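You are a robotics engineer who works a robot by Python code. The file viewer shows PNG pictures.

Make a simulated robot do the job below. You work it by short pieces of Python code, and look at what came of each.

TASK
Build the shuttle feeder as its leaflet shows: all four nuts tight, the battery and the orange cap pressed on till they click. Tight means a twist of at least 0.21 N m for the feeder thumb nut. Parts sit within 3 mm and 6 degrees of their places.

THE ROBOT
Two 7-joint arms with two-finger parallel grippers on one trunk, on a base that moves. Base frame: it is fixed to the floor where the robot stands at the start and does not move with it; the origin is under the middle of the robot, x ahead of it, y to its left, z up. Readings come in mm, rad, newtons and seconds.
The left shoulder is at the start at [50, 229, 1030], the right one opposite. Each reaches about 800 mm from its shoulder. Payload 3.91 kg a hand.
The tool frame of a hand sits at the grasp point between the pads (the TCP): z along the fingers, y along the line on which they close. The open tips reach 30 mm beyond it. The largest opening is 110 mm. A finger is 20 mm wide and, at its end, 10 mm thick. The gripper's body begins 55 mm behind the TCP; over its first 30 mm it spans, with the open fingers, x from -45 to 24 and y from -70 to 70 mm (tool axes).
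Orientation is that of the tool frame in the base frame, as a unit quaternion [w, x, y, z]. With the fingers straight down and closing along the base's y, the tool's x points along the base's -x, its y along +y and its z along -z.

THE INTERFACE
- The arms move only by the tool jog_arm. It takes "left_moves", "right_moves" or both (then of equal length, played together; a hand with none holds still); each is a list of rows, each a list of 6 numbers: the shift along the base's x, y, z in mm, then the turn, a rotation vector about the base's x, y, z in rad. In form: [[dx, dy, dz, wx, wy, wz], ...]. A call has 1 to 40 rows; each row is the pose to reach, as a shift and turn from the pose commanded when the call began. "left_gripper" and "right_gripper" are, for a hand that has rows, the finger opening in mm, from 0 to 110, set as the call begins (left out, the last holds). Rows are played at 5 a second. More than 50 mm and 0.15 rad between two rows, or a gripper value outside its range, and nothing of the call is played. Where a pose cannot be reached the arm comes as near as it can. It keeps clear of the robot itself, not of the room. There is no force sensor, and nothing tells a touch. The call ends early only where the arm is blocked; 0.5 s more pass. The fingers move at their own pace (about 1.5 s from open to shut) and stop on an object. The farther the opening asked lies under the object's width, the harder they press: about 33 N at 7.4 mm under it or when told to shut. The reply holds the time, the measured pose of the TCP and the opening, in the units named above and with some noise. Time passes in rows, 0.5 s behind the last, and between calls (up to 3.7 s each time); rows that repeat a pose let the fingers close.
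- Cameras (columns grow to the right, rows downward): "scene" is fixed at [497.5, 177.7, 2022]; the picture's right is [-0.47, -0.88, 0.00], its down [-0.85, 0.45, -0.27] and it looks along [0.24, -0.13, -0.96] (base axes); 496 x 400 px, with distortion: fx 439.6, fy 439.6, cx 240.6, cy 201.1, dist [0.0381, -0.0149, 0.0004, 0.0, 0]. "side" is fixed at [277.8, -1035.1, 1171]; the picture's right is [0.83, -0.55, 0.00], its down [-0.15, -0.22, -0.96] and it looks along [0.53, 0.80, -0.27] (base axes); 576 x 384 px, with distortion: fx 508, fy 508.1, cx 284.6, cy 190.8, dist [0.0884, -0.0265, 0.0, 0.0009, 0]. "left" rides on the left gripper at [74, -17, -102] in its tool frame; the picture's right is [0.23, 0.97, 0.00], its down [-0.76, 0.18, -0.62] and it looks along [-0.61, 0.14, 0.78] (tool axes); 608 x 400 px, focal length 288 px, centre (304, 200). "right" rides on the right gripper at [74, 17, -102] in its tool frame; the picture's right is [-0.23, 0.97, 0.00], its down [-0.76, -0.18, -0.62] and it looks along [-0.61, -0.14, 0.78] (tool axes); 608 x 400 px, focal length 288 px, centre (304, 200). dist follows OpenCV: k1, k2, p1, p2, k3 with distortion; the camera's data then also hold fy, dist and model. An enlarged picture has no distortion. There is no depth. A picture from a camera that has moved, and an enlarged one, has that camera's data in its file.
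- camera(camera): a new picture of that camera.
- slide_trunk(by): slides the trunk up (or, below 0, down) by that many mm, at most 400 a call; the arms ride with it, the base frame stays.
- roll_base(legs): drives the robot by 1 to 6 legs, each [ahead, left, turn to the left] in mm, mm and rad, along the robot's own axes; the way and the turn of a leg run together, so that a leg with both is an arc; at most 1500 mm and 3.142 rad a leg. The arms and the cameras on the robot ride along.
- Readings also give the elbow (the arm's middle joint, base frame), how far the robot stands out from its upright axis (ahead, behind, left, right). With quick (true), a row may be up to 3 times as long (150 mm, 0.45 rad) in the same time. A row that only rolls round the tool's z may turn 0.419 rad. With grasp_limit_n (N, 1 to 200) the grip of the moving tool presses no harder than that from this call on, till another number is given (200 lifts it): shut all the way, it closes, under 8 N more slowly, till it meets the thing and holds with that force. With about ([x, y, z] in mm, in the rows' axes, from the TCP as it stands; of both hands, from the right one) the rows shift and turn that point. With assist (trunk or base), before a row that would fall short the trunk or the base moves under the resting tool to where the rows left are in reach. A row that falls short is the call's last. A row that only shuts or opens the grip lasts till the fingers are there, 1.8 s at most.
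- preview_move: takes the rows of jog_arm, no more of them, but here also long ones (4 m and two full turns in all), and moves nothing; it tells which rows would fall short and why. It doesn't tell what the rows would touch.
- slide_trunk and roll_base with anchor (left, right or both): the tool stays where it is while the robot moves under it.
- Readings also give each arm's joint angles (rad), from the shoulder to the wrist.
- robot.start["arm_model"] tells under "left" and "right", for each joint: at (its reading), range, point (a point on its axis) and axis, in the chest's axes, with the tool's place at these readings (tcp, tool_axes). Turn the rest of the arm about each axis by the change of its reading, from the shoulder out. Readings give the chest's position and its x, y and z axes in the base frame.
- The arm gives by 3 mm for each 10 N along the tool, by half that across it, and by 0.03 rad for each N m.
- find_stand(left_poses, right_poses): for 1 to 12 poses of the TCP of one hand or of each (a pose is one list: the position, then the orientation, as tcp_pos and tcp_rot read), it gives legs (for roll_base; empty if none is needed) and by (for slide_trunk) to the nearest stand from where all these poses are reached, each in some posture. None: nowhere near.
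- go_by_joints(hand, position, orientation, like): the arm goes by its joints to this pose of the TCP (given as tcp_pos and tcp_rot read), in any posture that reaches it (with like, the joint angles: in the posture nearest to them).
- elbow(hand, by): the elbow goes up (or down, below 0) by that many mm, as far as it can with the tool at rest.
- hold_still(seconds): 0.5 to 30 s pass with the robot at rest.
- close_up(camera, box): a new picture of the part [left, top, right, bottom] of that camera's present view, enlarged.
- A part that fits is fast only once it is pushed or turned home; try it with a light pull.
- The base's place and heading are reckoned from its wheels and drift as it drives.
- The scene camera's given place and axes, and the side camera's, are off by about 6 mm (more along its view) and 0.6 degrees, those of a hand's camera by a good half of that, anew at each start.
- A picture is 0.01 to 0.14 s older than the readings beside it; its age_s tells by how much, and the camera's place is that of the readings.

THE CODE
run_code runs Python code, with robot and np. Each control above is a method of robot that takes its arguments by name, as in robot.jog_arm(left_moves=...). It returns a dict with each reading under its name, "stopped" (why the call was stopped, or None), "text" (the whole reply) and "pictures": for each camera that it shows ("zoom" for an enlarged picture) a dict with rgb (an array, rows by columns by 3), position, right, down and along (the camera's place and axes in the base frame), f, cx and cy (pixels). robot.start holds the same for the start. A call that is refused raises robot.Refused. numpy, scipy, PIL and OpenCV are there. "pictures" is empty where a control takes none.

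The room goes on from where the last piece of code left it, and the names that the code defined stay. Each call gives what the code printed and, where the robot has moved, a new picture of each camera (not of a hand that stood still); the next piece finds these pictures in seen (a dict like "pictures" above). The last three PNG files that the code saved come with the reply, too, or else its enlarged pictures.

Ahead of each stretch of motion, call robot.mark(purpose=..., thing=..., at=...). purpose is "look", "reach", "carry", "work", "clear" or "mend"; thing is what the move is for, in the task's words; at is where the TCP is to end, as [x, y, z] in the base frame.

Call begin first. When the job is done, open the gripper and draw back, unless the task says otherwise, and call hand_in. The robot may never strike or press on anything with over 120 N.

Request:
begin()

```text
The code runs in /workdir/runs/start0.
time: 0.0
left_tcp_pos: [350.3, 226.4, 1132.6]
left_tcp_rot: [0.001, -0.001, 1.0, 0.0]
left_width: 109.9
left_joint angles: [-0.248, 2.445, 0.812, 1.765, 2.484, -1.705, 0.744]
left_elbow: [123.1, 416.3, 1266.6]
right_tcp_pos: [331.6, -118.3, 1109.3]
right_tcp_rot: [0.0, 0.0, 1.0, 0.0]
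right_width: 109.9
right_joint angles: [2.054, 0.572, -1.223, 1.82, -0.969, 2.011, -1.681]
right_elbow: [286.6, -381.2, 1164.5]
trunk travel left (down, up): [-250.0, 253.0]
robot x, y, heading: [1.4, -1.5, -0.002]
stands out: [398.0, 295.0, 491.0, 447.0]
chest position: [-0.3, 0.0, 1029.9]
chest axes: [[1.0, 0.0, 0.0], [0.0, 1.0, 0.0], [0.0, 0.0, 1.0]]
at 0 s; pictures: scene, right, left, side
```

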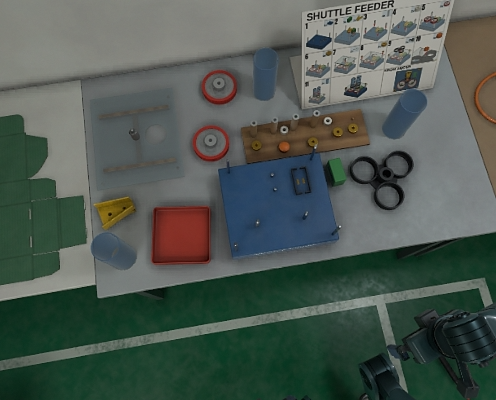

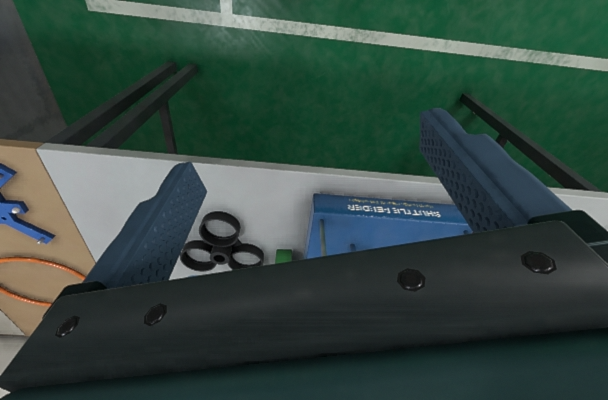

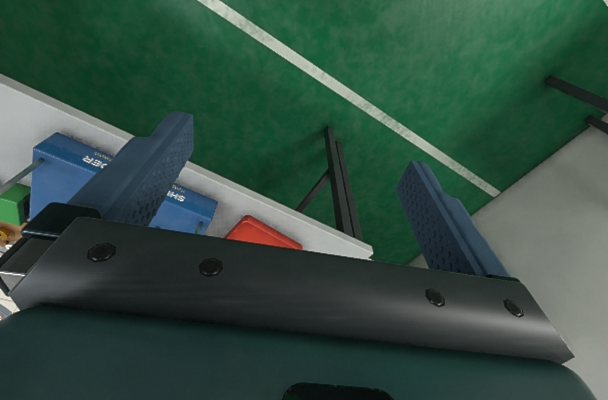

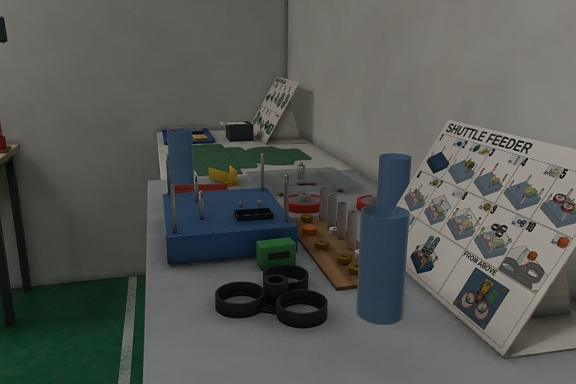

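```python
import numpy as np, cv2
from PIL import Image
print(robot.start.keys())
print(robot.start['text'] if 'text' in robot.start else '')
def save(p,name):
    Image.fromarray(p['rgb']).save(name)
z=robot.close_up(camera='scene',box=[290,0,460,115])
p=z['pictures']['zoom']; print({k:(v if k!='rgb' else v.shape) for k,v in p.items()})
save(p,'a.png')
z=robot.close_up(camera='side',box=[385,110,576,360])
save(z['pictures']['zoom'],'b.png')
print(z['text'])
```

```text
dict_keys(['stopped', 'text', 'time', 'left_tcp_pos', 'left_tcp_rot', 'left_width', 'left_joint angles', 'left_elbow', 'right_tcp_pos', 'right_tcp_rot', 'right_width', 'right_joint angles', 'right_elbow', 'trunk travel left (down, up)', 'robot x, y, heading', 'stands out', 'chest position', 'chest axes', 'pictures', 'arm_model'])
time: 0.0
left_tcp_pos: [350.3, 226.4, 1132.6]
left_tcp_rot: [0.001, -0.001, 1.0, 0.0]
left_width: 109.9
left_joint angles: [-0.248, 2.445, 0.812, 1.765, 2.484, -1.705, 0.744]
left_elbow: [123.1, 416.3, 1266.6]
right_tcp_pos: [331.6, -118.3, 1109.3]
right_tcp_rot: [0.0, 0.0, 1.0, 0.0]
right_width: 109.9
right_joint angles: [2.054, 0.572, -1.223, 1.82, -0.969, 2.011, -1.681]
right_elbow: [286.6, -381.2, 1164.5]
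trunk travel left (down, up): [-250.0, 253.0]
robot x, y, heading: [1.4, -1.5, -0.002]
stands out: [398.0, 295.0, 491.0, 447.0]
chest position: [-0.3, 0.0, 1029.9]
chest axes: [[1.0, 0.0, 0.0], [0.0, 1.0, 0.0], [0.0, 0.0, 1.0]]
{'position': array([ 497.5,  177.7, 2022. ]), 'right': array([-0.471 , -0.8821,  0.    ]), 'down': array([-0.8482,  0.4529, -0.2747]), 'along': array([ 0.2423, -0.1294, -0.9615]), 'f': 1295.8, 'cx': -144.7, 'cy': 593.6, 'age_s': 0.033, 'rgb': (394, 496, 3)}
1.55 times; it has an f, cx and cy of its own
at 0 s; pictures: a.png, b.png
```

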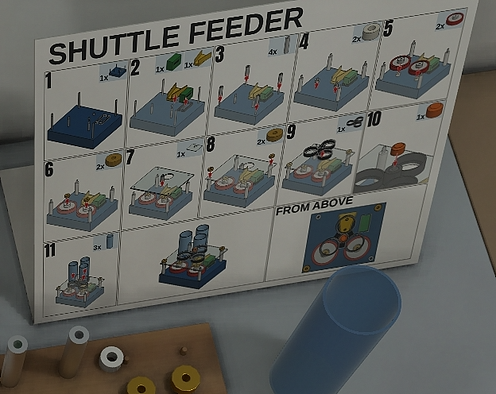

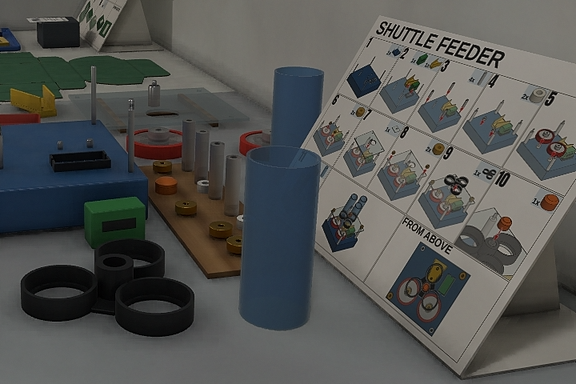

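```python
def zoom(cam,box,name=None,up=1):
    z=robot.close_up(camera=cam,box=[int(b) for b in box]); p=z['pictures']['zoom']
    if name:
        im=Image.fromarray(p['rgb'])
        if up!=1: im=im.resize((int(im.width*up),int(im.height*up)),Image.LANCZOS)
        im.save(name)
    return p
zoom('scene',[300,12,372,72],'a.png',2.2)
zoom('scene',[355,2,447,62],'b.png',2.2)
zoom('scene',[300,55,380,112],'c.png',2.2)
```

```text
at 0 s; pictures: a.png, b.png, c.png
```

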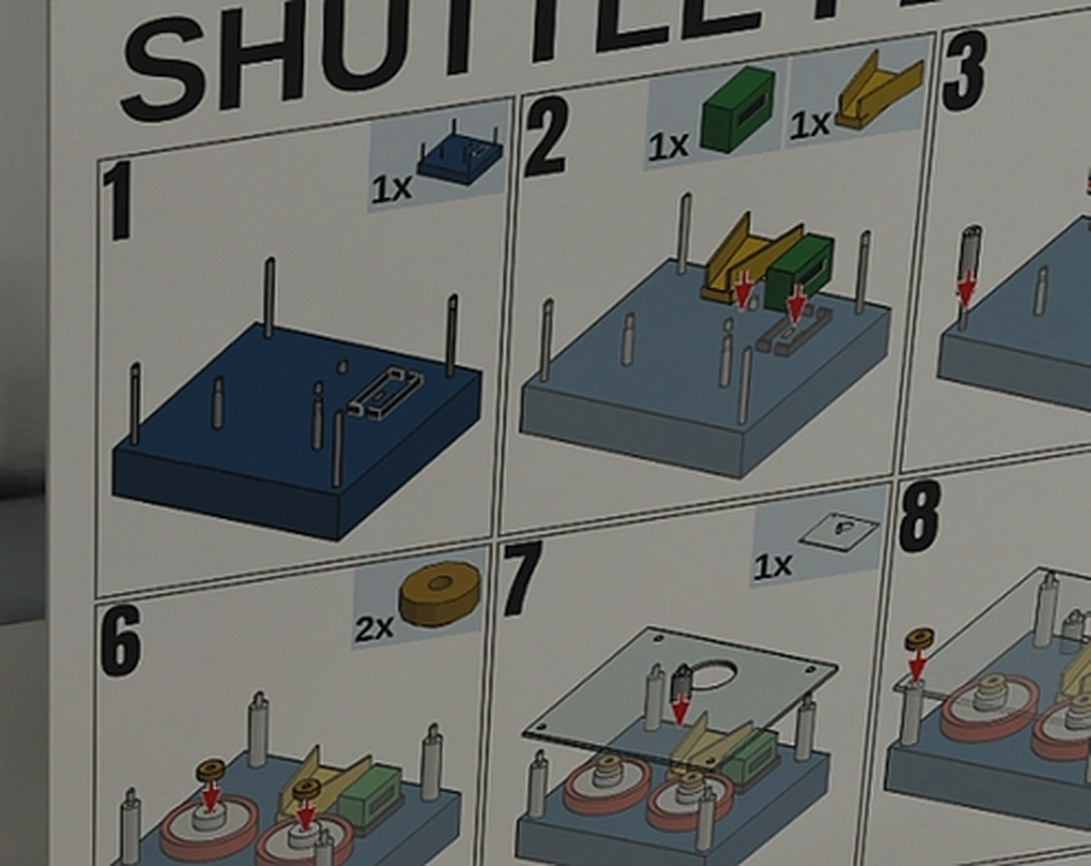

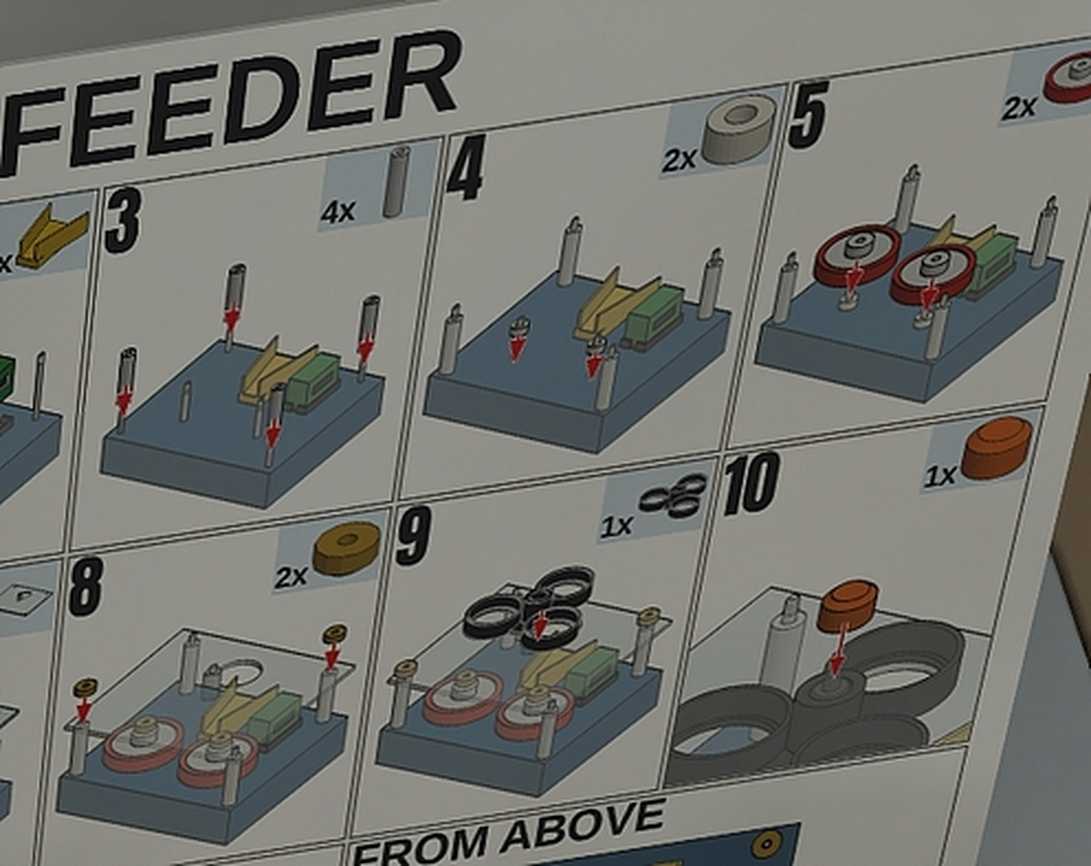

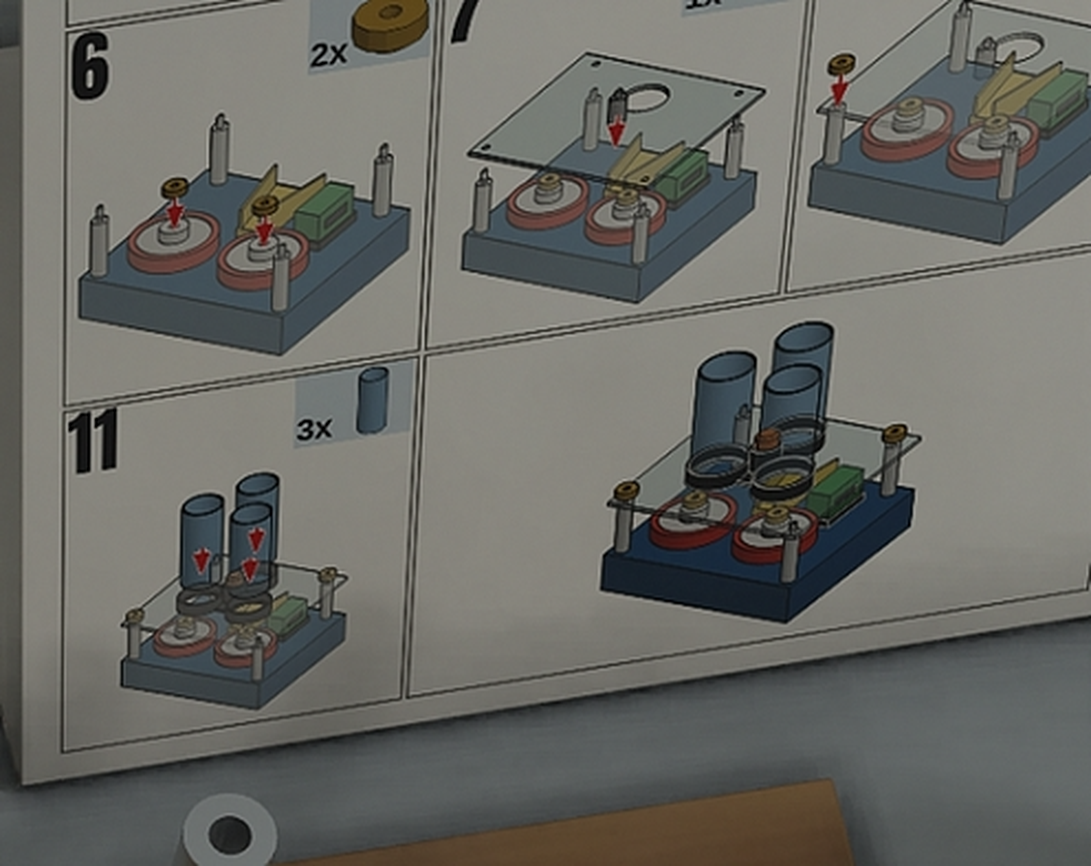

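```python
zoom('scene',[380,58,440,100],'a.png',2.2)
zoom('side',[440,255,520,335],'b.png',2.2)
zoom('scene',[210,130,350,265],'c.png',2.2)
```

```text
at 0 s; pictures: a.png, b.png, c.png
```

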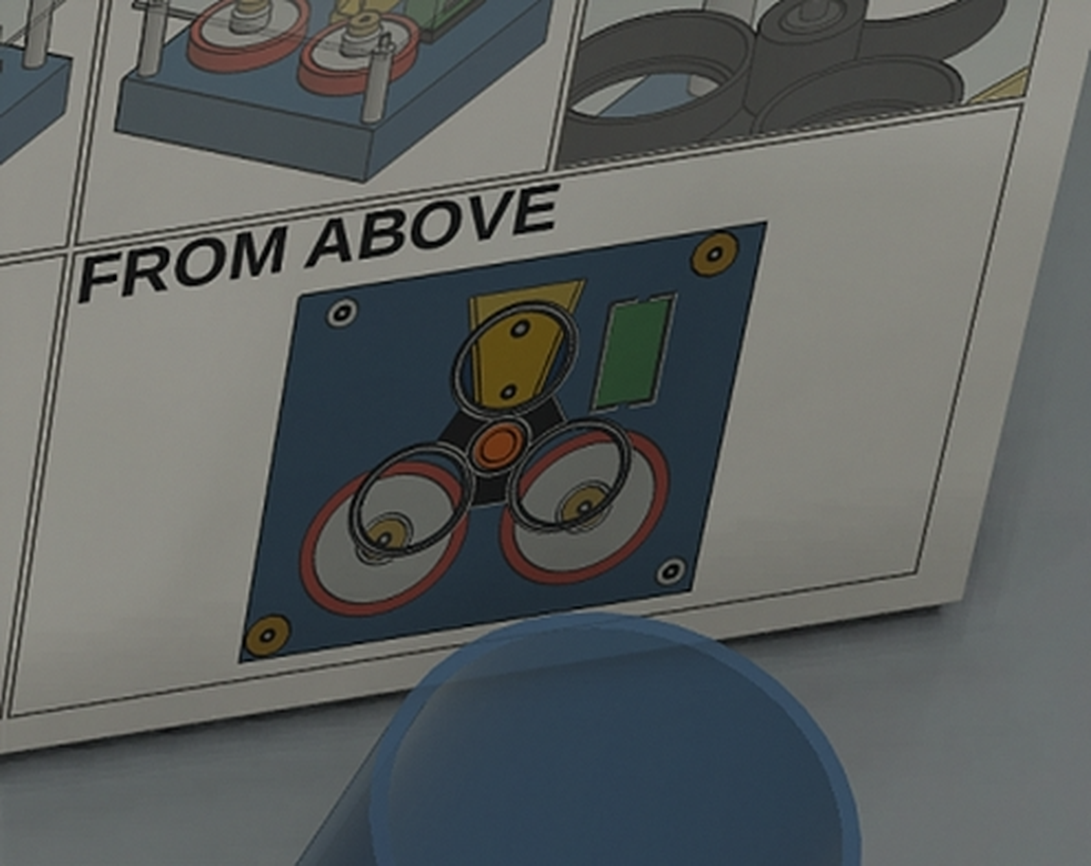

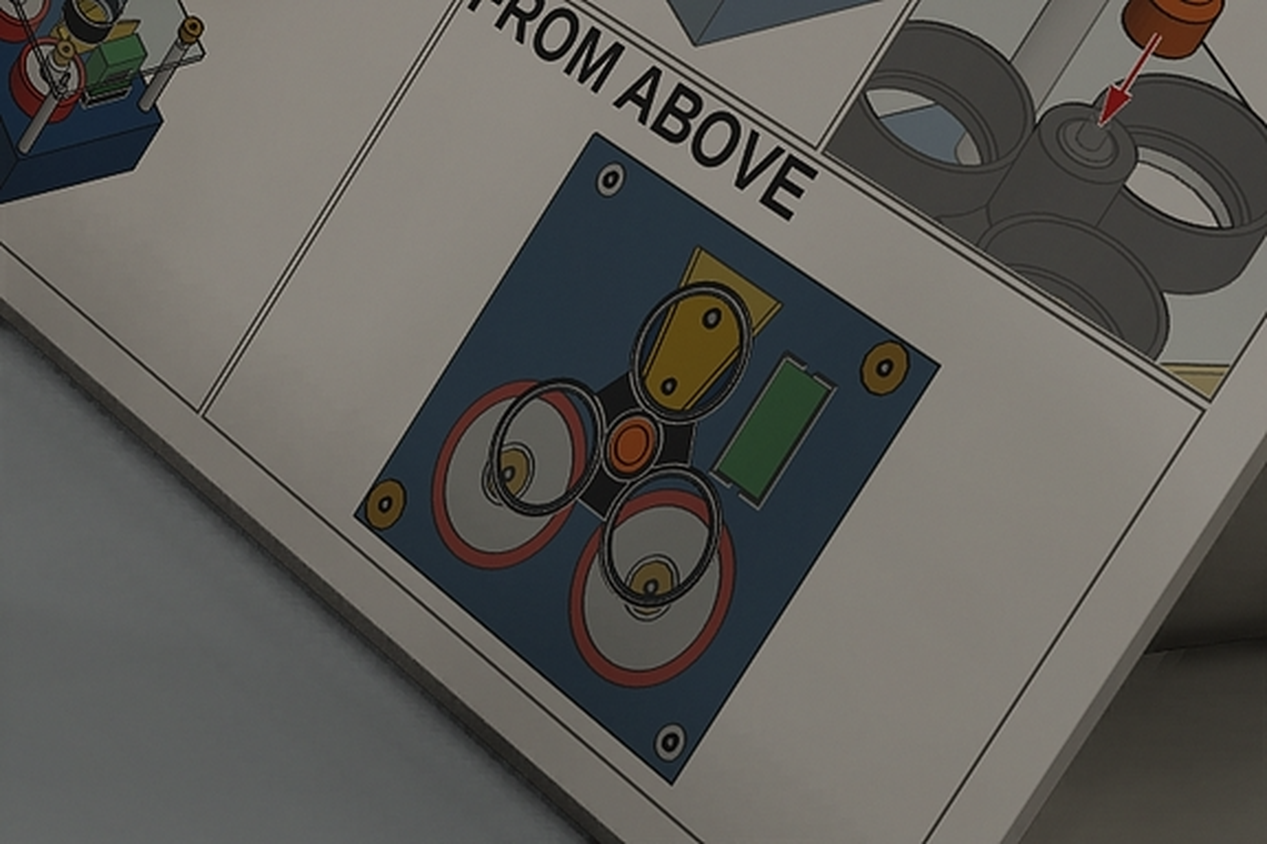

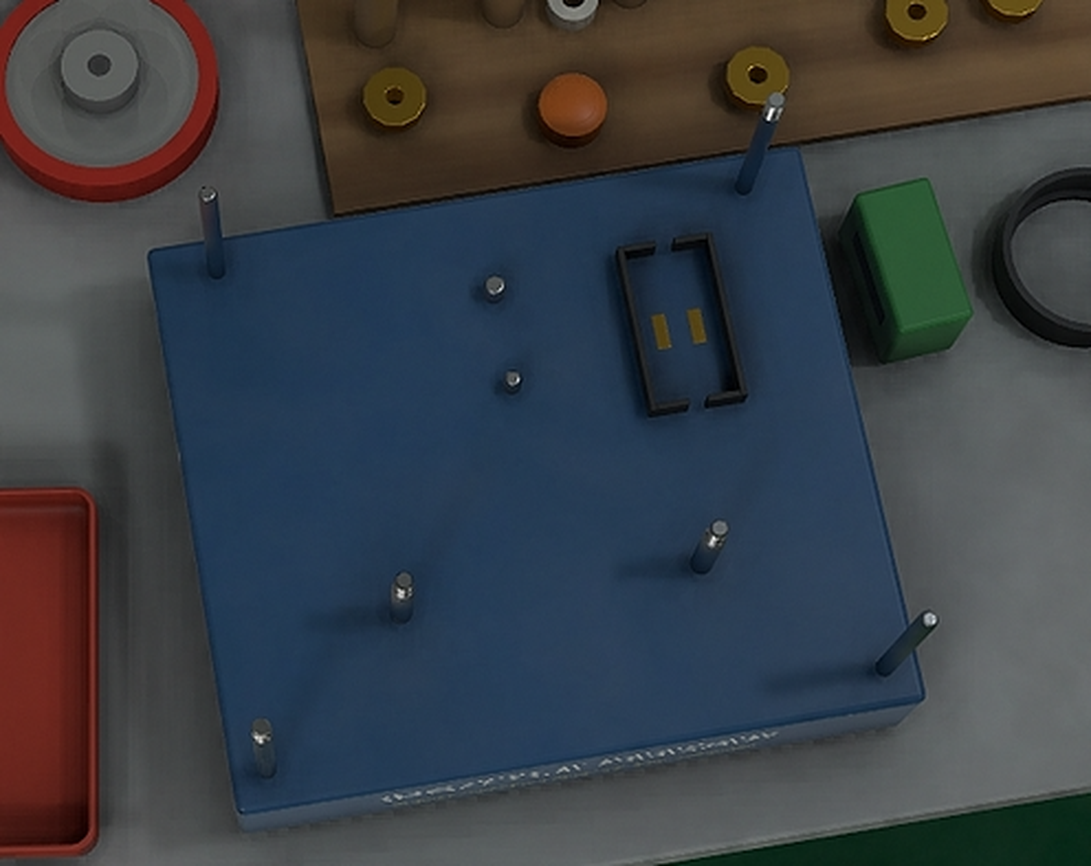

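```python
zoom('scene',[235,100,375,175],'a.png',2.2)
zoom('scene',[80,80,200,200],'b.png',2.2)
zoom('scene',[80,180,180,280],'c.png',2.2)
```

```text
at 0 s; pictures: a.png, b.png, c.png
```

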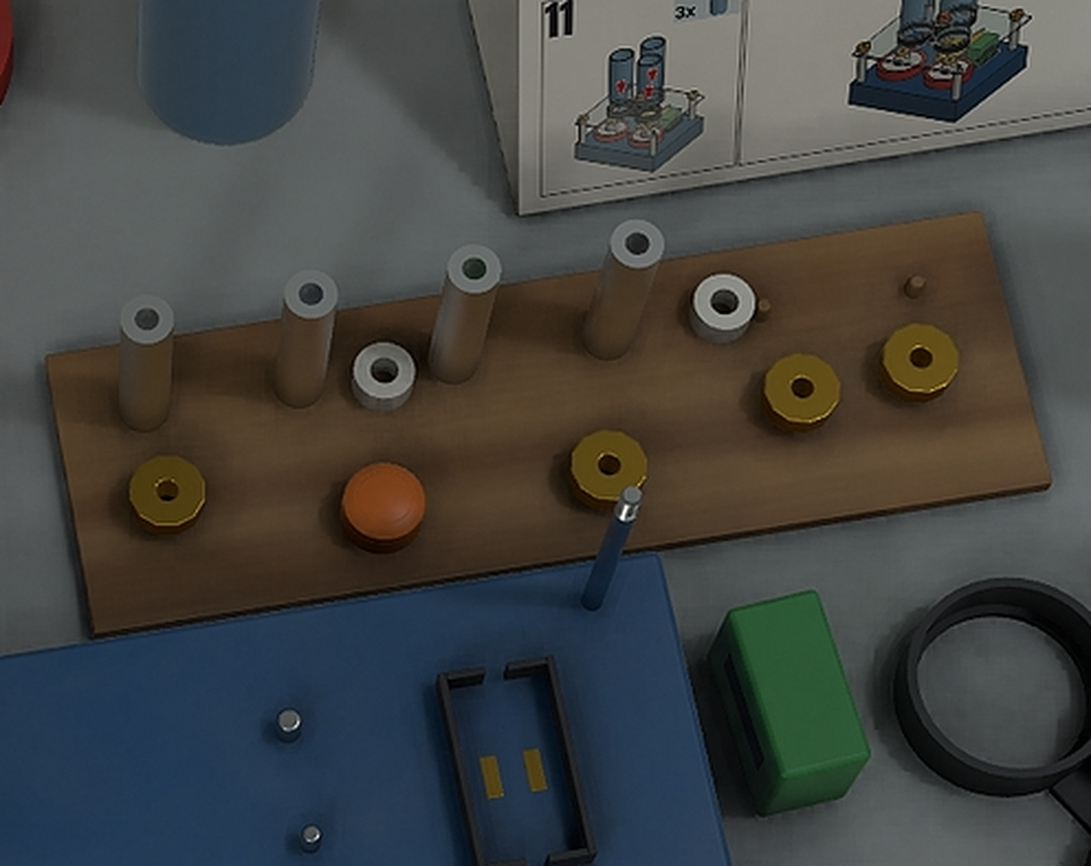

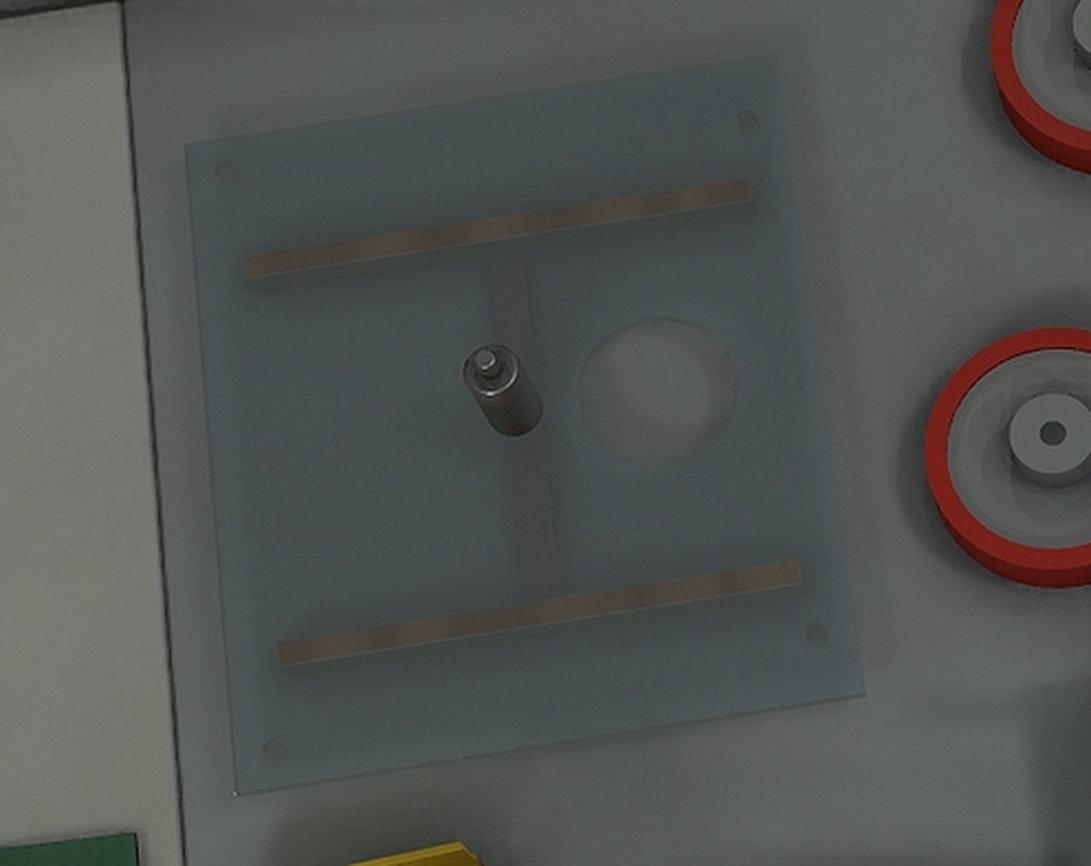

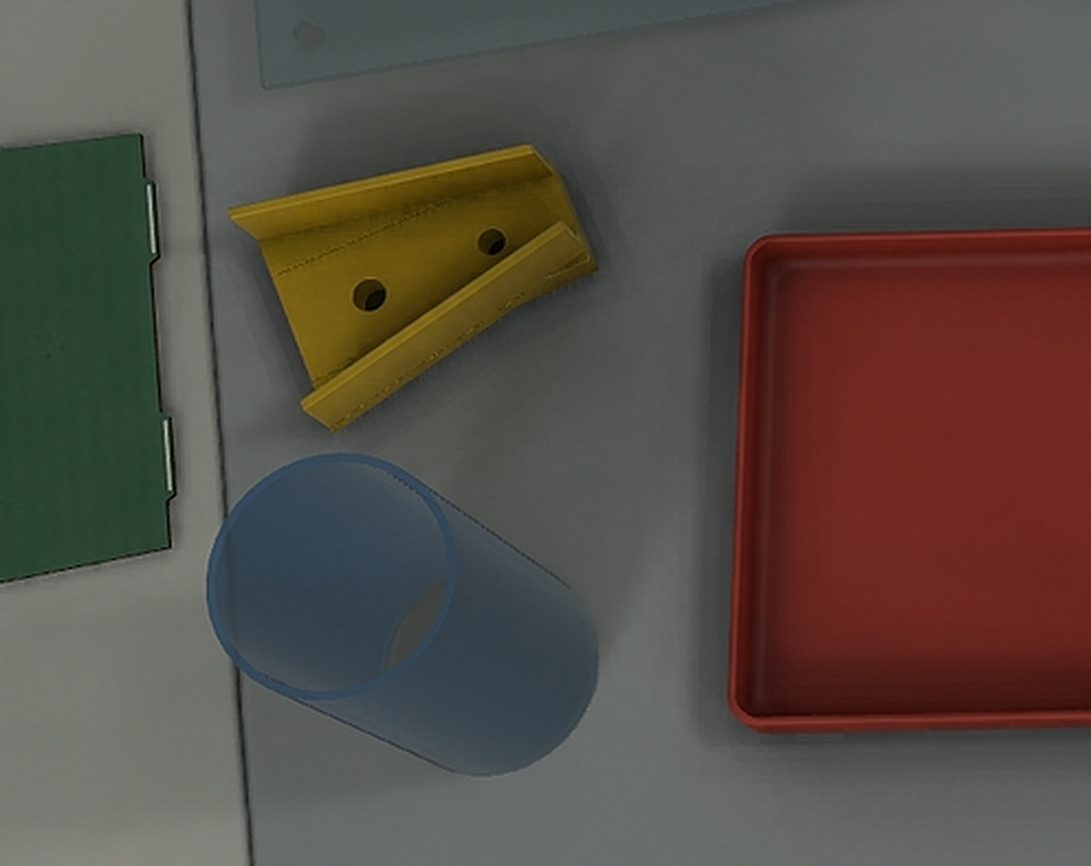

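```python
zoom('side',[150,140,300,270],'a.png',2)
zoom('side',[270,160,390,295],'b.png',2)
zoom('side',[205,230,345,335],'c.png',2)
```

```text
at 0 s; pictures: a.png, b.png, c.png
```

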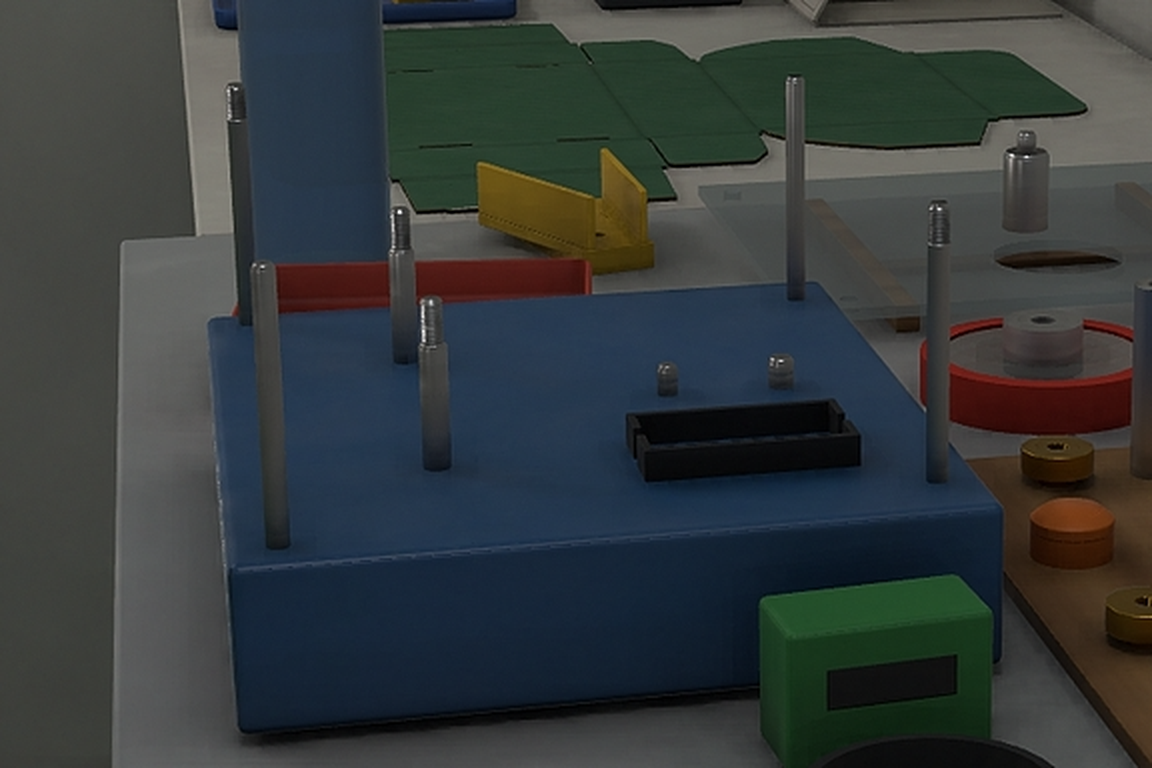

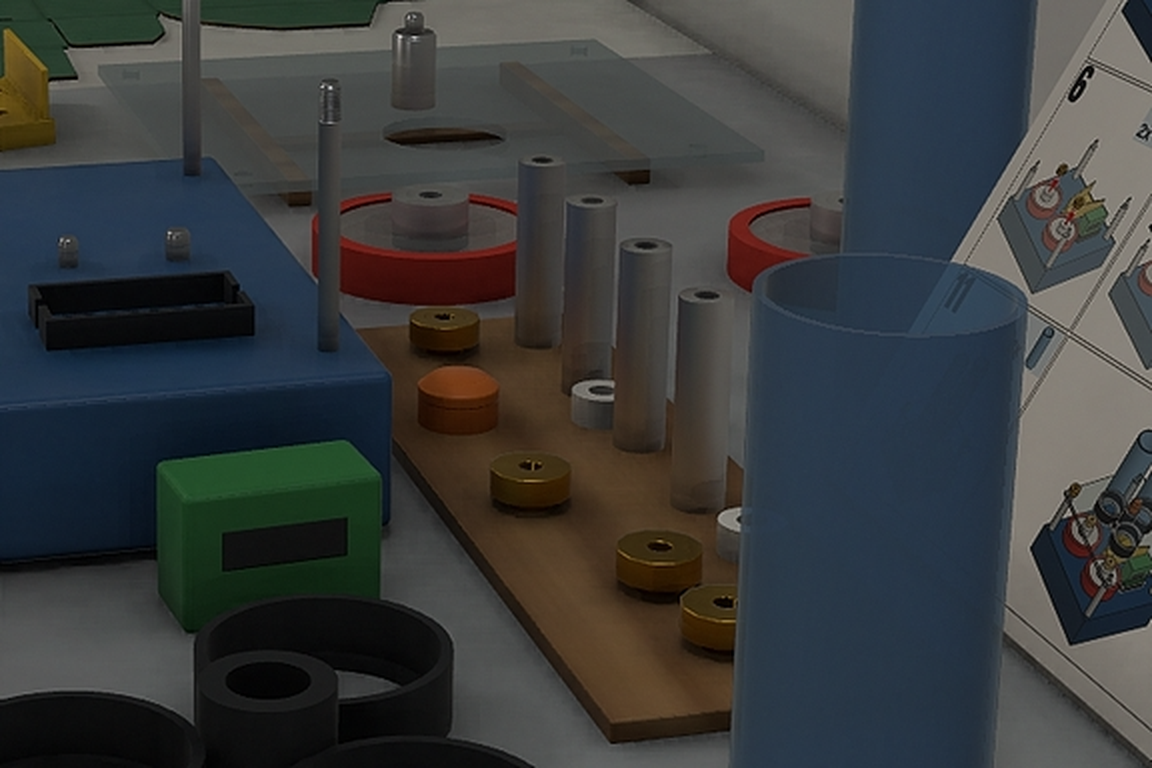

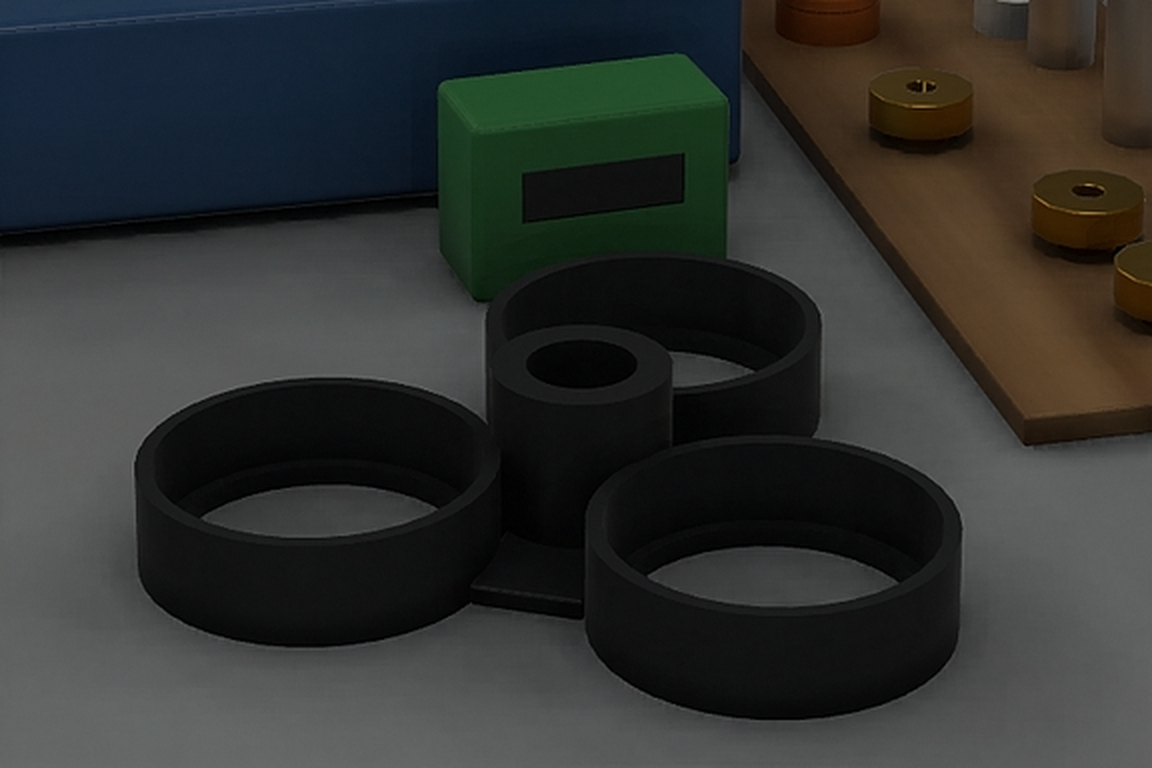

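```python
import time, json
am=robot.start['arm_model']
print(json.dumps(am,default=lambda o:np.round(o,4).tolist()))
for k,p in robot.start['pictures'].items():
    print(k,{a:(b if a!='rgb' else b.shape) for a,b in p.items()})
print([m for m in dir(robot) if not m.startswith('_')])
```

```text
{"left": {"at": [-0.24801, 2.44521, 0.81228, 1.76366, 2.48308, -1.70501, 0.74299], "range": [[-1.15192, 2.96706], [-0.40143, 2.56563], [-2.56563, 2.56563], [0.03491, 2.51327], [-2.86234, 2.86234], [-2.00713, 2.00713], [-3.00197, 3.00197]], "point": [[50.0, 164.6, 0.0], [50.0, 229.0, 0.0], [67.5, 288.7, 69.2], [124.0, 416.7, 236.2], [200.8, 362.9, 264.8], [349.8, 226.3, 292.3], [349.9, 226.3, 237.3]], "axis": [[0.0, -1.0, 0.0], [0.9694, 0.0, -0.2454], [-0.1883, -0.6414, -0.7437], [0.5954, 0.5277, -0.6059], [-0.7305, 0.6695, -0.1347], [-0.6756, -0.7372, -0.0006], [-0.001, 0.0001, 1.0]], "slides": [false, false, false, false, false, false, false], "tcp": [350.0, 226.3, 102.3], "tool_axes": [[-1.0, -0.0012, -0.001], [-0.0012, 1.0, -0.0001], [0.001, -0.0001, -1.0]]}, "right": {"at": [2.05495, 0.57194, -1.22313, 1.82003, -0.96953, 2.00992, -1.68075], "range": [[-1.15192, 2.96706], [-0.40143, 2.56563], [-2.56563, 2.56563], [0.03491, 2.51327], [-2.86234, 2.86234], [-2.00713, 2.00713], [-3.00197, 3.00197]], "point": [[50.0, -164.6, 0.0], [50.0, -229.0, 0.0], [119.2, -279.3, 36.4], [286.5, -381.0, 132.1], [311.9, -301.2, 183.2], [332.2, -117.7, 269.9], [332.2, -117.7, 214.9]], "axis": [[0.0, -1.0, 0.0], [0.4655, 0.0, -0.8851], [0.7442, -0.5413, 0.3914], [-0.6008, -0.2864, 0.7463], [0.0993, 0.8996, 0.4252], [-0.994, 0.1098, 0.0], [0.0, 0.0, -1.0]], "slides": [false, false, false, false, false, false, false], "tcp": [332.2, -117.7, 79.9], "tool_axes": [[-1.0, 0.0, 0.0], [0.0, 1.0, 0.0], [0.0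, 0.0, -1.0]]}}
scene {'position': array([ 497.5,  177.7, 2022. ]), 'right': array([-0.471 , -0.8821,  0.    ]), 'down': array([-0.8482,  0.4529, -0.2747]), 'along': array([ 0.2423, -0.1294, -0.9615]), 'f': 439.6, 'cx': 240.6, 'cy': 201.1, 'fy': 439.6, 'dist': array([ 0.0381, -0.0149,  0.0004,  0.    ,  0.    ]), 'model': 'radial', 'age_s': 0.033, 'rgb': (400, 496, 3)}
right {'position': array([ 257.1, -101.1, 1211.7]), 'right': array([ 0.2273,  0.9738, -0.0013]), 'down': array([ 0.7608, -0.1768,  0.6244]), 'along': array([ 0.6078, -0.1429, -0.781 ]), 'f': 288.2, 'cx': 304.0, 'cy': 200.0, 'age_s': 0.02, 'rgb': (400, 608, 3)}
left {'position': array([ 276.6,  208.9, 1233.2]), 'right': array([-2.281e-01,  9.737e-01, -3.000e-04]), 'down': array([0.7608, 0.1784, 0.624 ]), 'along': array([ 0.6076,  0.1422, -0.7814]), 'f': 288.2, 'cx': 304.0, 'cy': 200.0, 'age_s': 0.036, 'rgb': (400, 608, 3)}
side {'position': array([  277.8, -1035.1,  1171. ]), 'right': array([ 0.8332, -0.5529,  0.    ]), 'down': array([-0.1476, -0.2224, -0.9637]), 'along': array([ 0.5329,  0.803 , -0.2669]), 'f': 508.0, 'cx': 284.6, 'cy': 190.8, 'fy': 508.1, 'dist': array([ 0.0884, -0.0265,  0.    ,  0.0009,  0.    ]), 'model': 'radial', 'age_s': 0.046, 'rgb': (384, 576, 3)}
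['Refused', 'start']
at 0 s; pictures: none, as the robot has not moved
```

```python
from scipy.spatial.transform import Rotation as Rot
from scipy.optimize import least_squares
np.set_printoptions(precision=2,suppress=True,linewidth=160)
Z={}
def zoom(cam,box,name=None,up=2,n=1,gain=1.0,key=None):
    acc=None
    for i in range(n):
        p=robot.close_up(camera=cam,box=[int(b) for b in box])['pictures']['zoom']
        acc=p['rgb'].astype(np.float32) if acc is None else acc+p['rgb']
    im=acc/n
    q=dict(p); q['cam']=cam
    if up!=1:
        im=cv2.resize(im,None,fx=up,fy=up,interpolation=cv2.INTER_CUBIC)
    q['f']=p['f']*up; q['cx']=(p['cx']+0.5)*up-0.5; q['cy']=(p['cy']+0.5)*up-0.5
    q['rgb']=np.clip(im*gain,0,255).astype(np.uint8)
    if name: Image.fromarray(q['rgb']).save(name)
    if key: Z[key]=q
    return q
def camR(p):
    M=np.array([p['right'],p['down'],p['along']],float).T
    U,_,Vt=np.linalg.svd(M); return U@Vt
def ray(p,u,v):
    d=camR(p)@np.array([(u-p['cx'])/p['f'],(v-p['cy'])/p['f'],1.0])
    return np.array(p['position'],float),d/np.linalg.norm(d)
def onz(p,u,v,z):
    o,d=ray(p,u,v); return o+d*(z-o[2])/d[2]
def proj(p,X):
    c=(np.asarray(X,float)-p['position'])@camR(p)
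    return np.stack([p['cx']+p['f']*c[...,0]/c[...,2],p['cy']+p['f']*c[...,1]/c[...,2]],-1)
def tri(*rays):
    A=np.zeros((3,3));b=np.zeros(3)
    for o,d in rays:
        M=np.eye(3)-np.outer(d,d);A+=M;b+=M@o
    X=np.linalg.solve(A,b)
    return X,[float(np.linalg.norm(np.cross(X-o,d))) for o,d in rays]
t=time.time()
q=zoom('scene',[210,140,350,262],'a.png',2,n=4,gain=1.6,key='sc_base');print(q['f'],q['cx'],q['cy'],q['rgb'].shape)
q=zoom('side',[155,145,305,270],'b.png',2,n=4,gain=1.6,key='si_base');print(q['f'],q['cx'],q['cy'],q['rgb'].shape)
print(time.time()-t)
```

```text
2843.8 242.3 395.3 (788, 992, 3)
3127.4 910.3 281.9 (768, 1152, 3)
6.720646858215332
at 0 s; pictures: a.png, b.png
```

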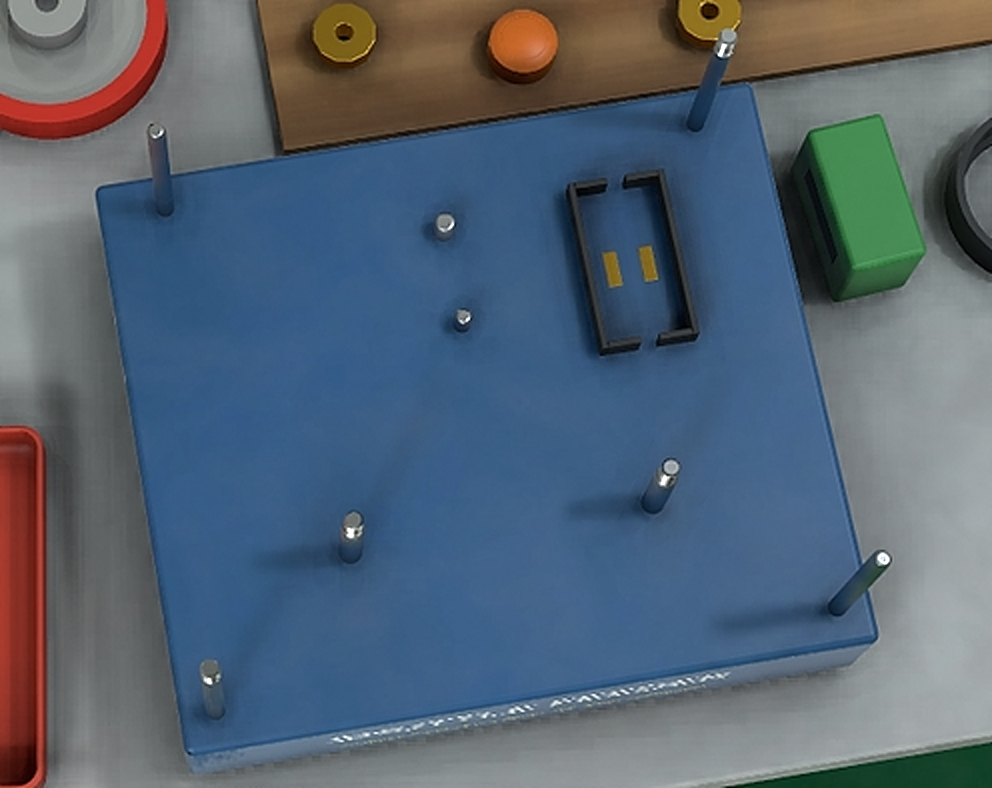

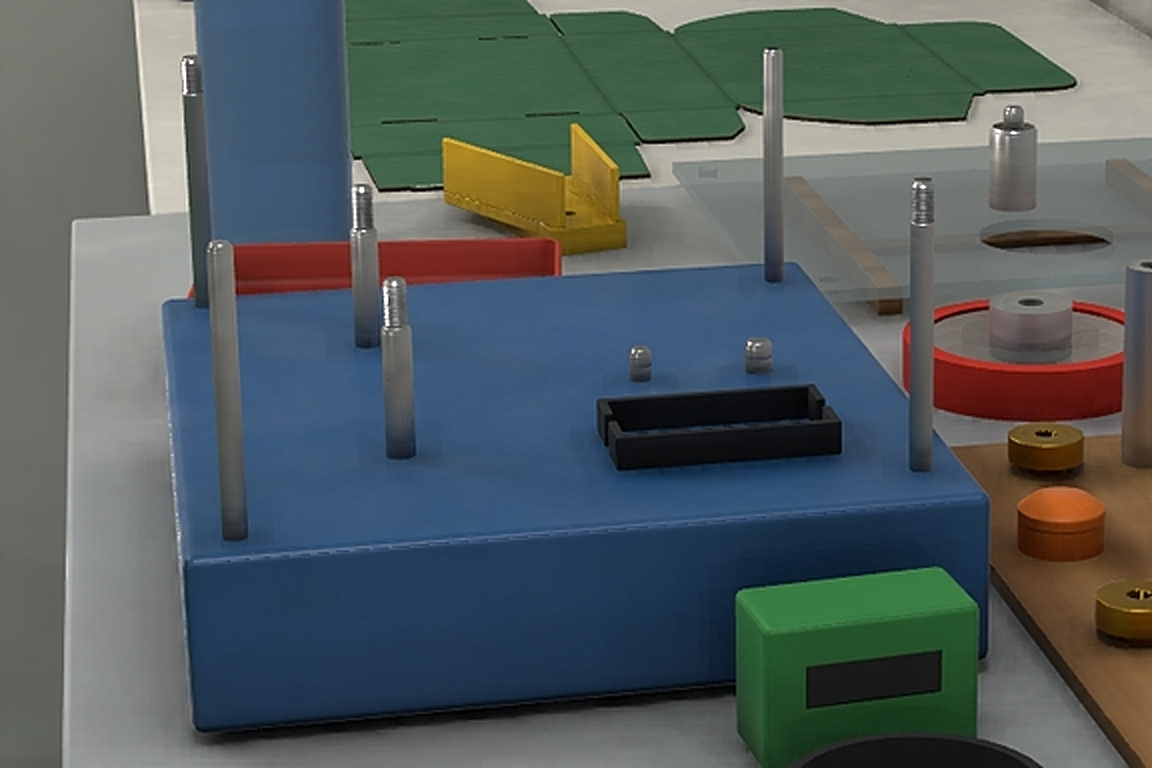

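```python
obs={'FLt':((210,668),(190,58)),'FRt':((883,558),(219,244)),'BLt':((156,131),(772,50)),'BRt':((728,37),(922,181)),
'FLb':((215,710),(204,304)),'FRb':((837,607),(235,535)),'BLb':((165,208),(774,278)),'BRb':((696,123),(920,467)),
'ALt':((353,519),(361,187)),'ARt':((671,466),(394,281)),'ALb':((350,552),(367,344)),'ARb':((652,503),(401,454)),
'P1t':((463,316),(640,349)),'P2t':((446,222),(759,341)),
'cFL':((187,752),(164,301)),'cFR':((877,637),(189,562)),'cBR':((750,85),(987,494)),'cBL':((97,188),(796,263)),
'cFRb':((856,661),(197,730))}
P0={}
for k,(a,b) in obs.items():
    X,e=tri(ray(Z['sc_base'],*a),ray(Z['si_base'],*b));P0[k]=X;print(k,X,np.round(e,1))
for a,b in [('FLt','FRt'),('BLt','BRt'),('FLt','BLt'),('FRt','BRt'),('ALt','ARt'),('P1t','P2t'),('cFL','cFR'),('cFR','cBR')]:
    d=P0[b]-P0[a];print(a,b,np.linalg.norm(d[:2]),np.degrees(np.arctan2(d[1],d[0])))
```

```text
FLt [688.15  91.56 934.44] [7.8 7.8]
FRt [ 601.19 -162.09  930.3 ] [6. 6.]
BLt [895.79   5.49 928.26] [6.6 6.6]
BRt [ 817.55 -221.17  932.29] [4.5 4.5]
FLb [687.49  90.79 837.71] [7.6 7.6]
FRb [ 600.57 -162.2   837.81] [6.1 6.1]
BLb [894.87   4.67 835.7 ] [6.6 6.6]
BRb [ 816.44 -222.11  836.01] [4.2 4.2]
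ALt [720.45   8.61 896.51] [6.9 6.9]
ARt [ 677.67 -116.51  896.38] [5.9 5.9]
ALb [719.71   7.98 836.75] [6.8 6.8]
ARb [ 676.96 -116.52  836.74] [6.2 6.2]
P1t [785.79 -84.24 846.78] [5.9 5.9]
P2t [826.82 -98.98 846.57] [5.8 5.8]
cFL [677.89 109.32 836.06] [7.9 7.9]
cFR [ 581.94 -171.02  835.6 ] [6.3 6.3]
cBR [ 821.26 -253.4   834.71] [4.5 4.5]
cBL [918.4   26.51 833.38] [6.8 6.8]
cFRb [ 580.53 -172.82  781.71] [6.1 6.1]
FLt FRt 268.15137461949007 -108.92314003410937
BLt BRt 239.78409296421395 -109.0435332941235
FLt BLt 224.77485598600734 -22.515500368036925
FRt BRt 224.2846597001288 -15.27167867141677
ALt ARt 132.23315378633401 -108.87739985483557
P1t P2t 43.598135060819445 -19.755230069621057
cFL cFR 296.30667491137746 -108.89354765131694
cFR cBR 253.09251667723797 -18.993379419685446
at 0 s; pictures: none, as the robot has not moved
```

```python
q=zoom('scene',[236,100,374,170],'a.png',2.5,n=3,gain=1.6,key='sc_rack')
q=zoom('side',[280,170,385,295],'b.png',2,n=3,gain=1.6,key='si_rack')
q=zoom('scene',[185,40,295,170],'c.png',2,n=3,gain=1.6,key='sc_wheels')
```

```text
at 0 s; pictures: a.png, b.png, c.png
```

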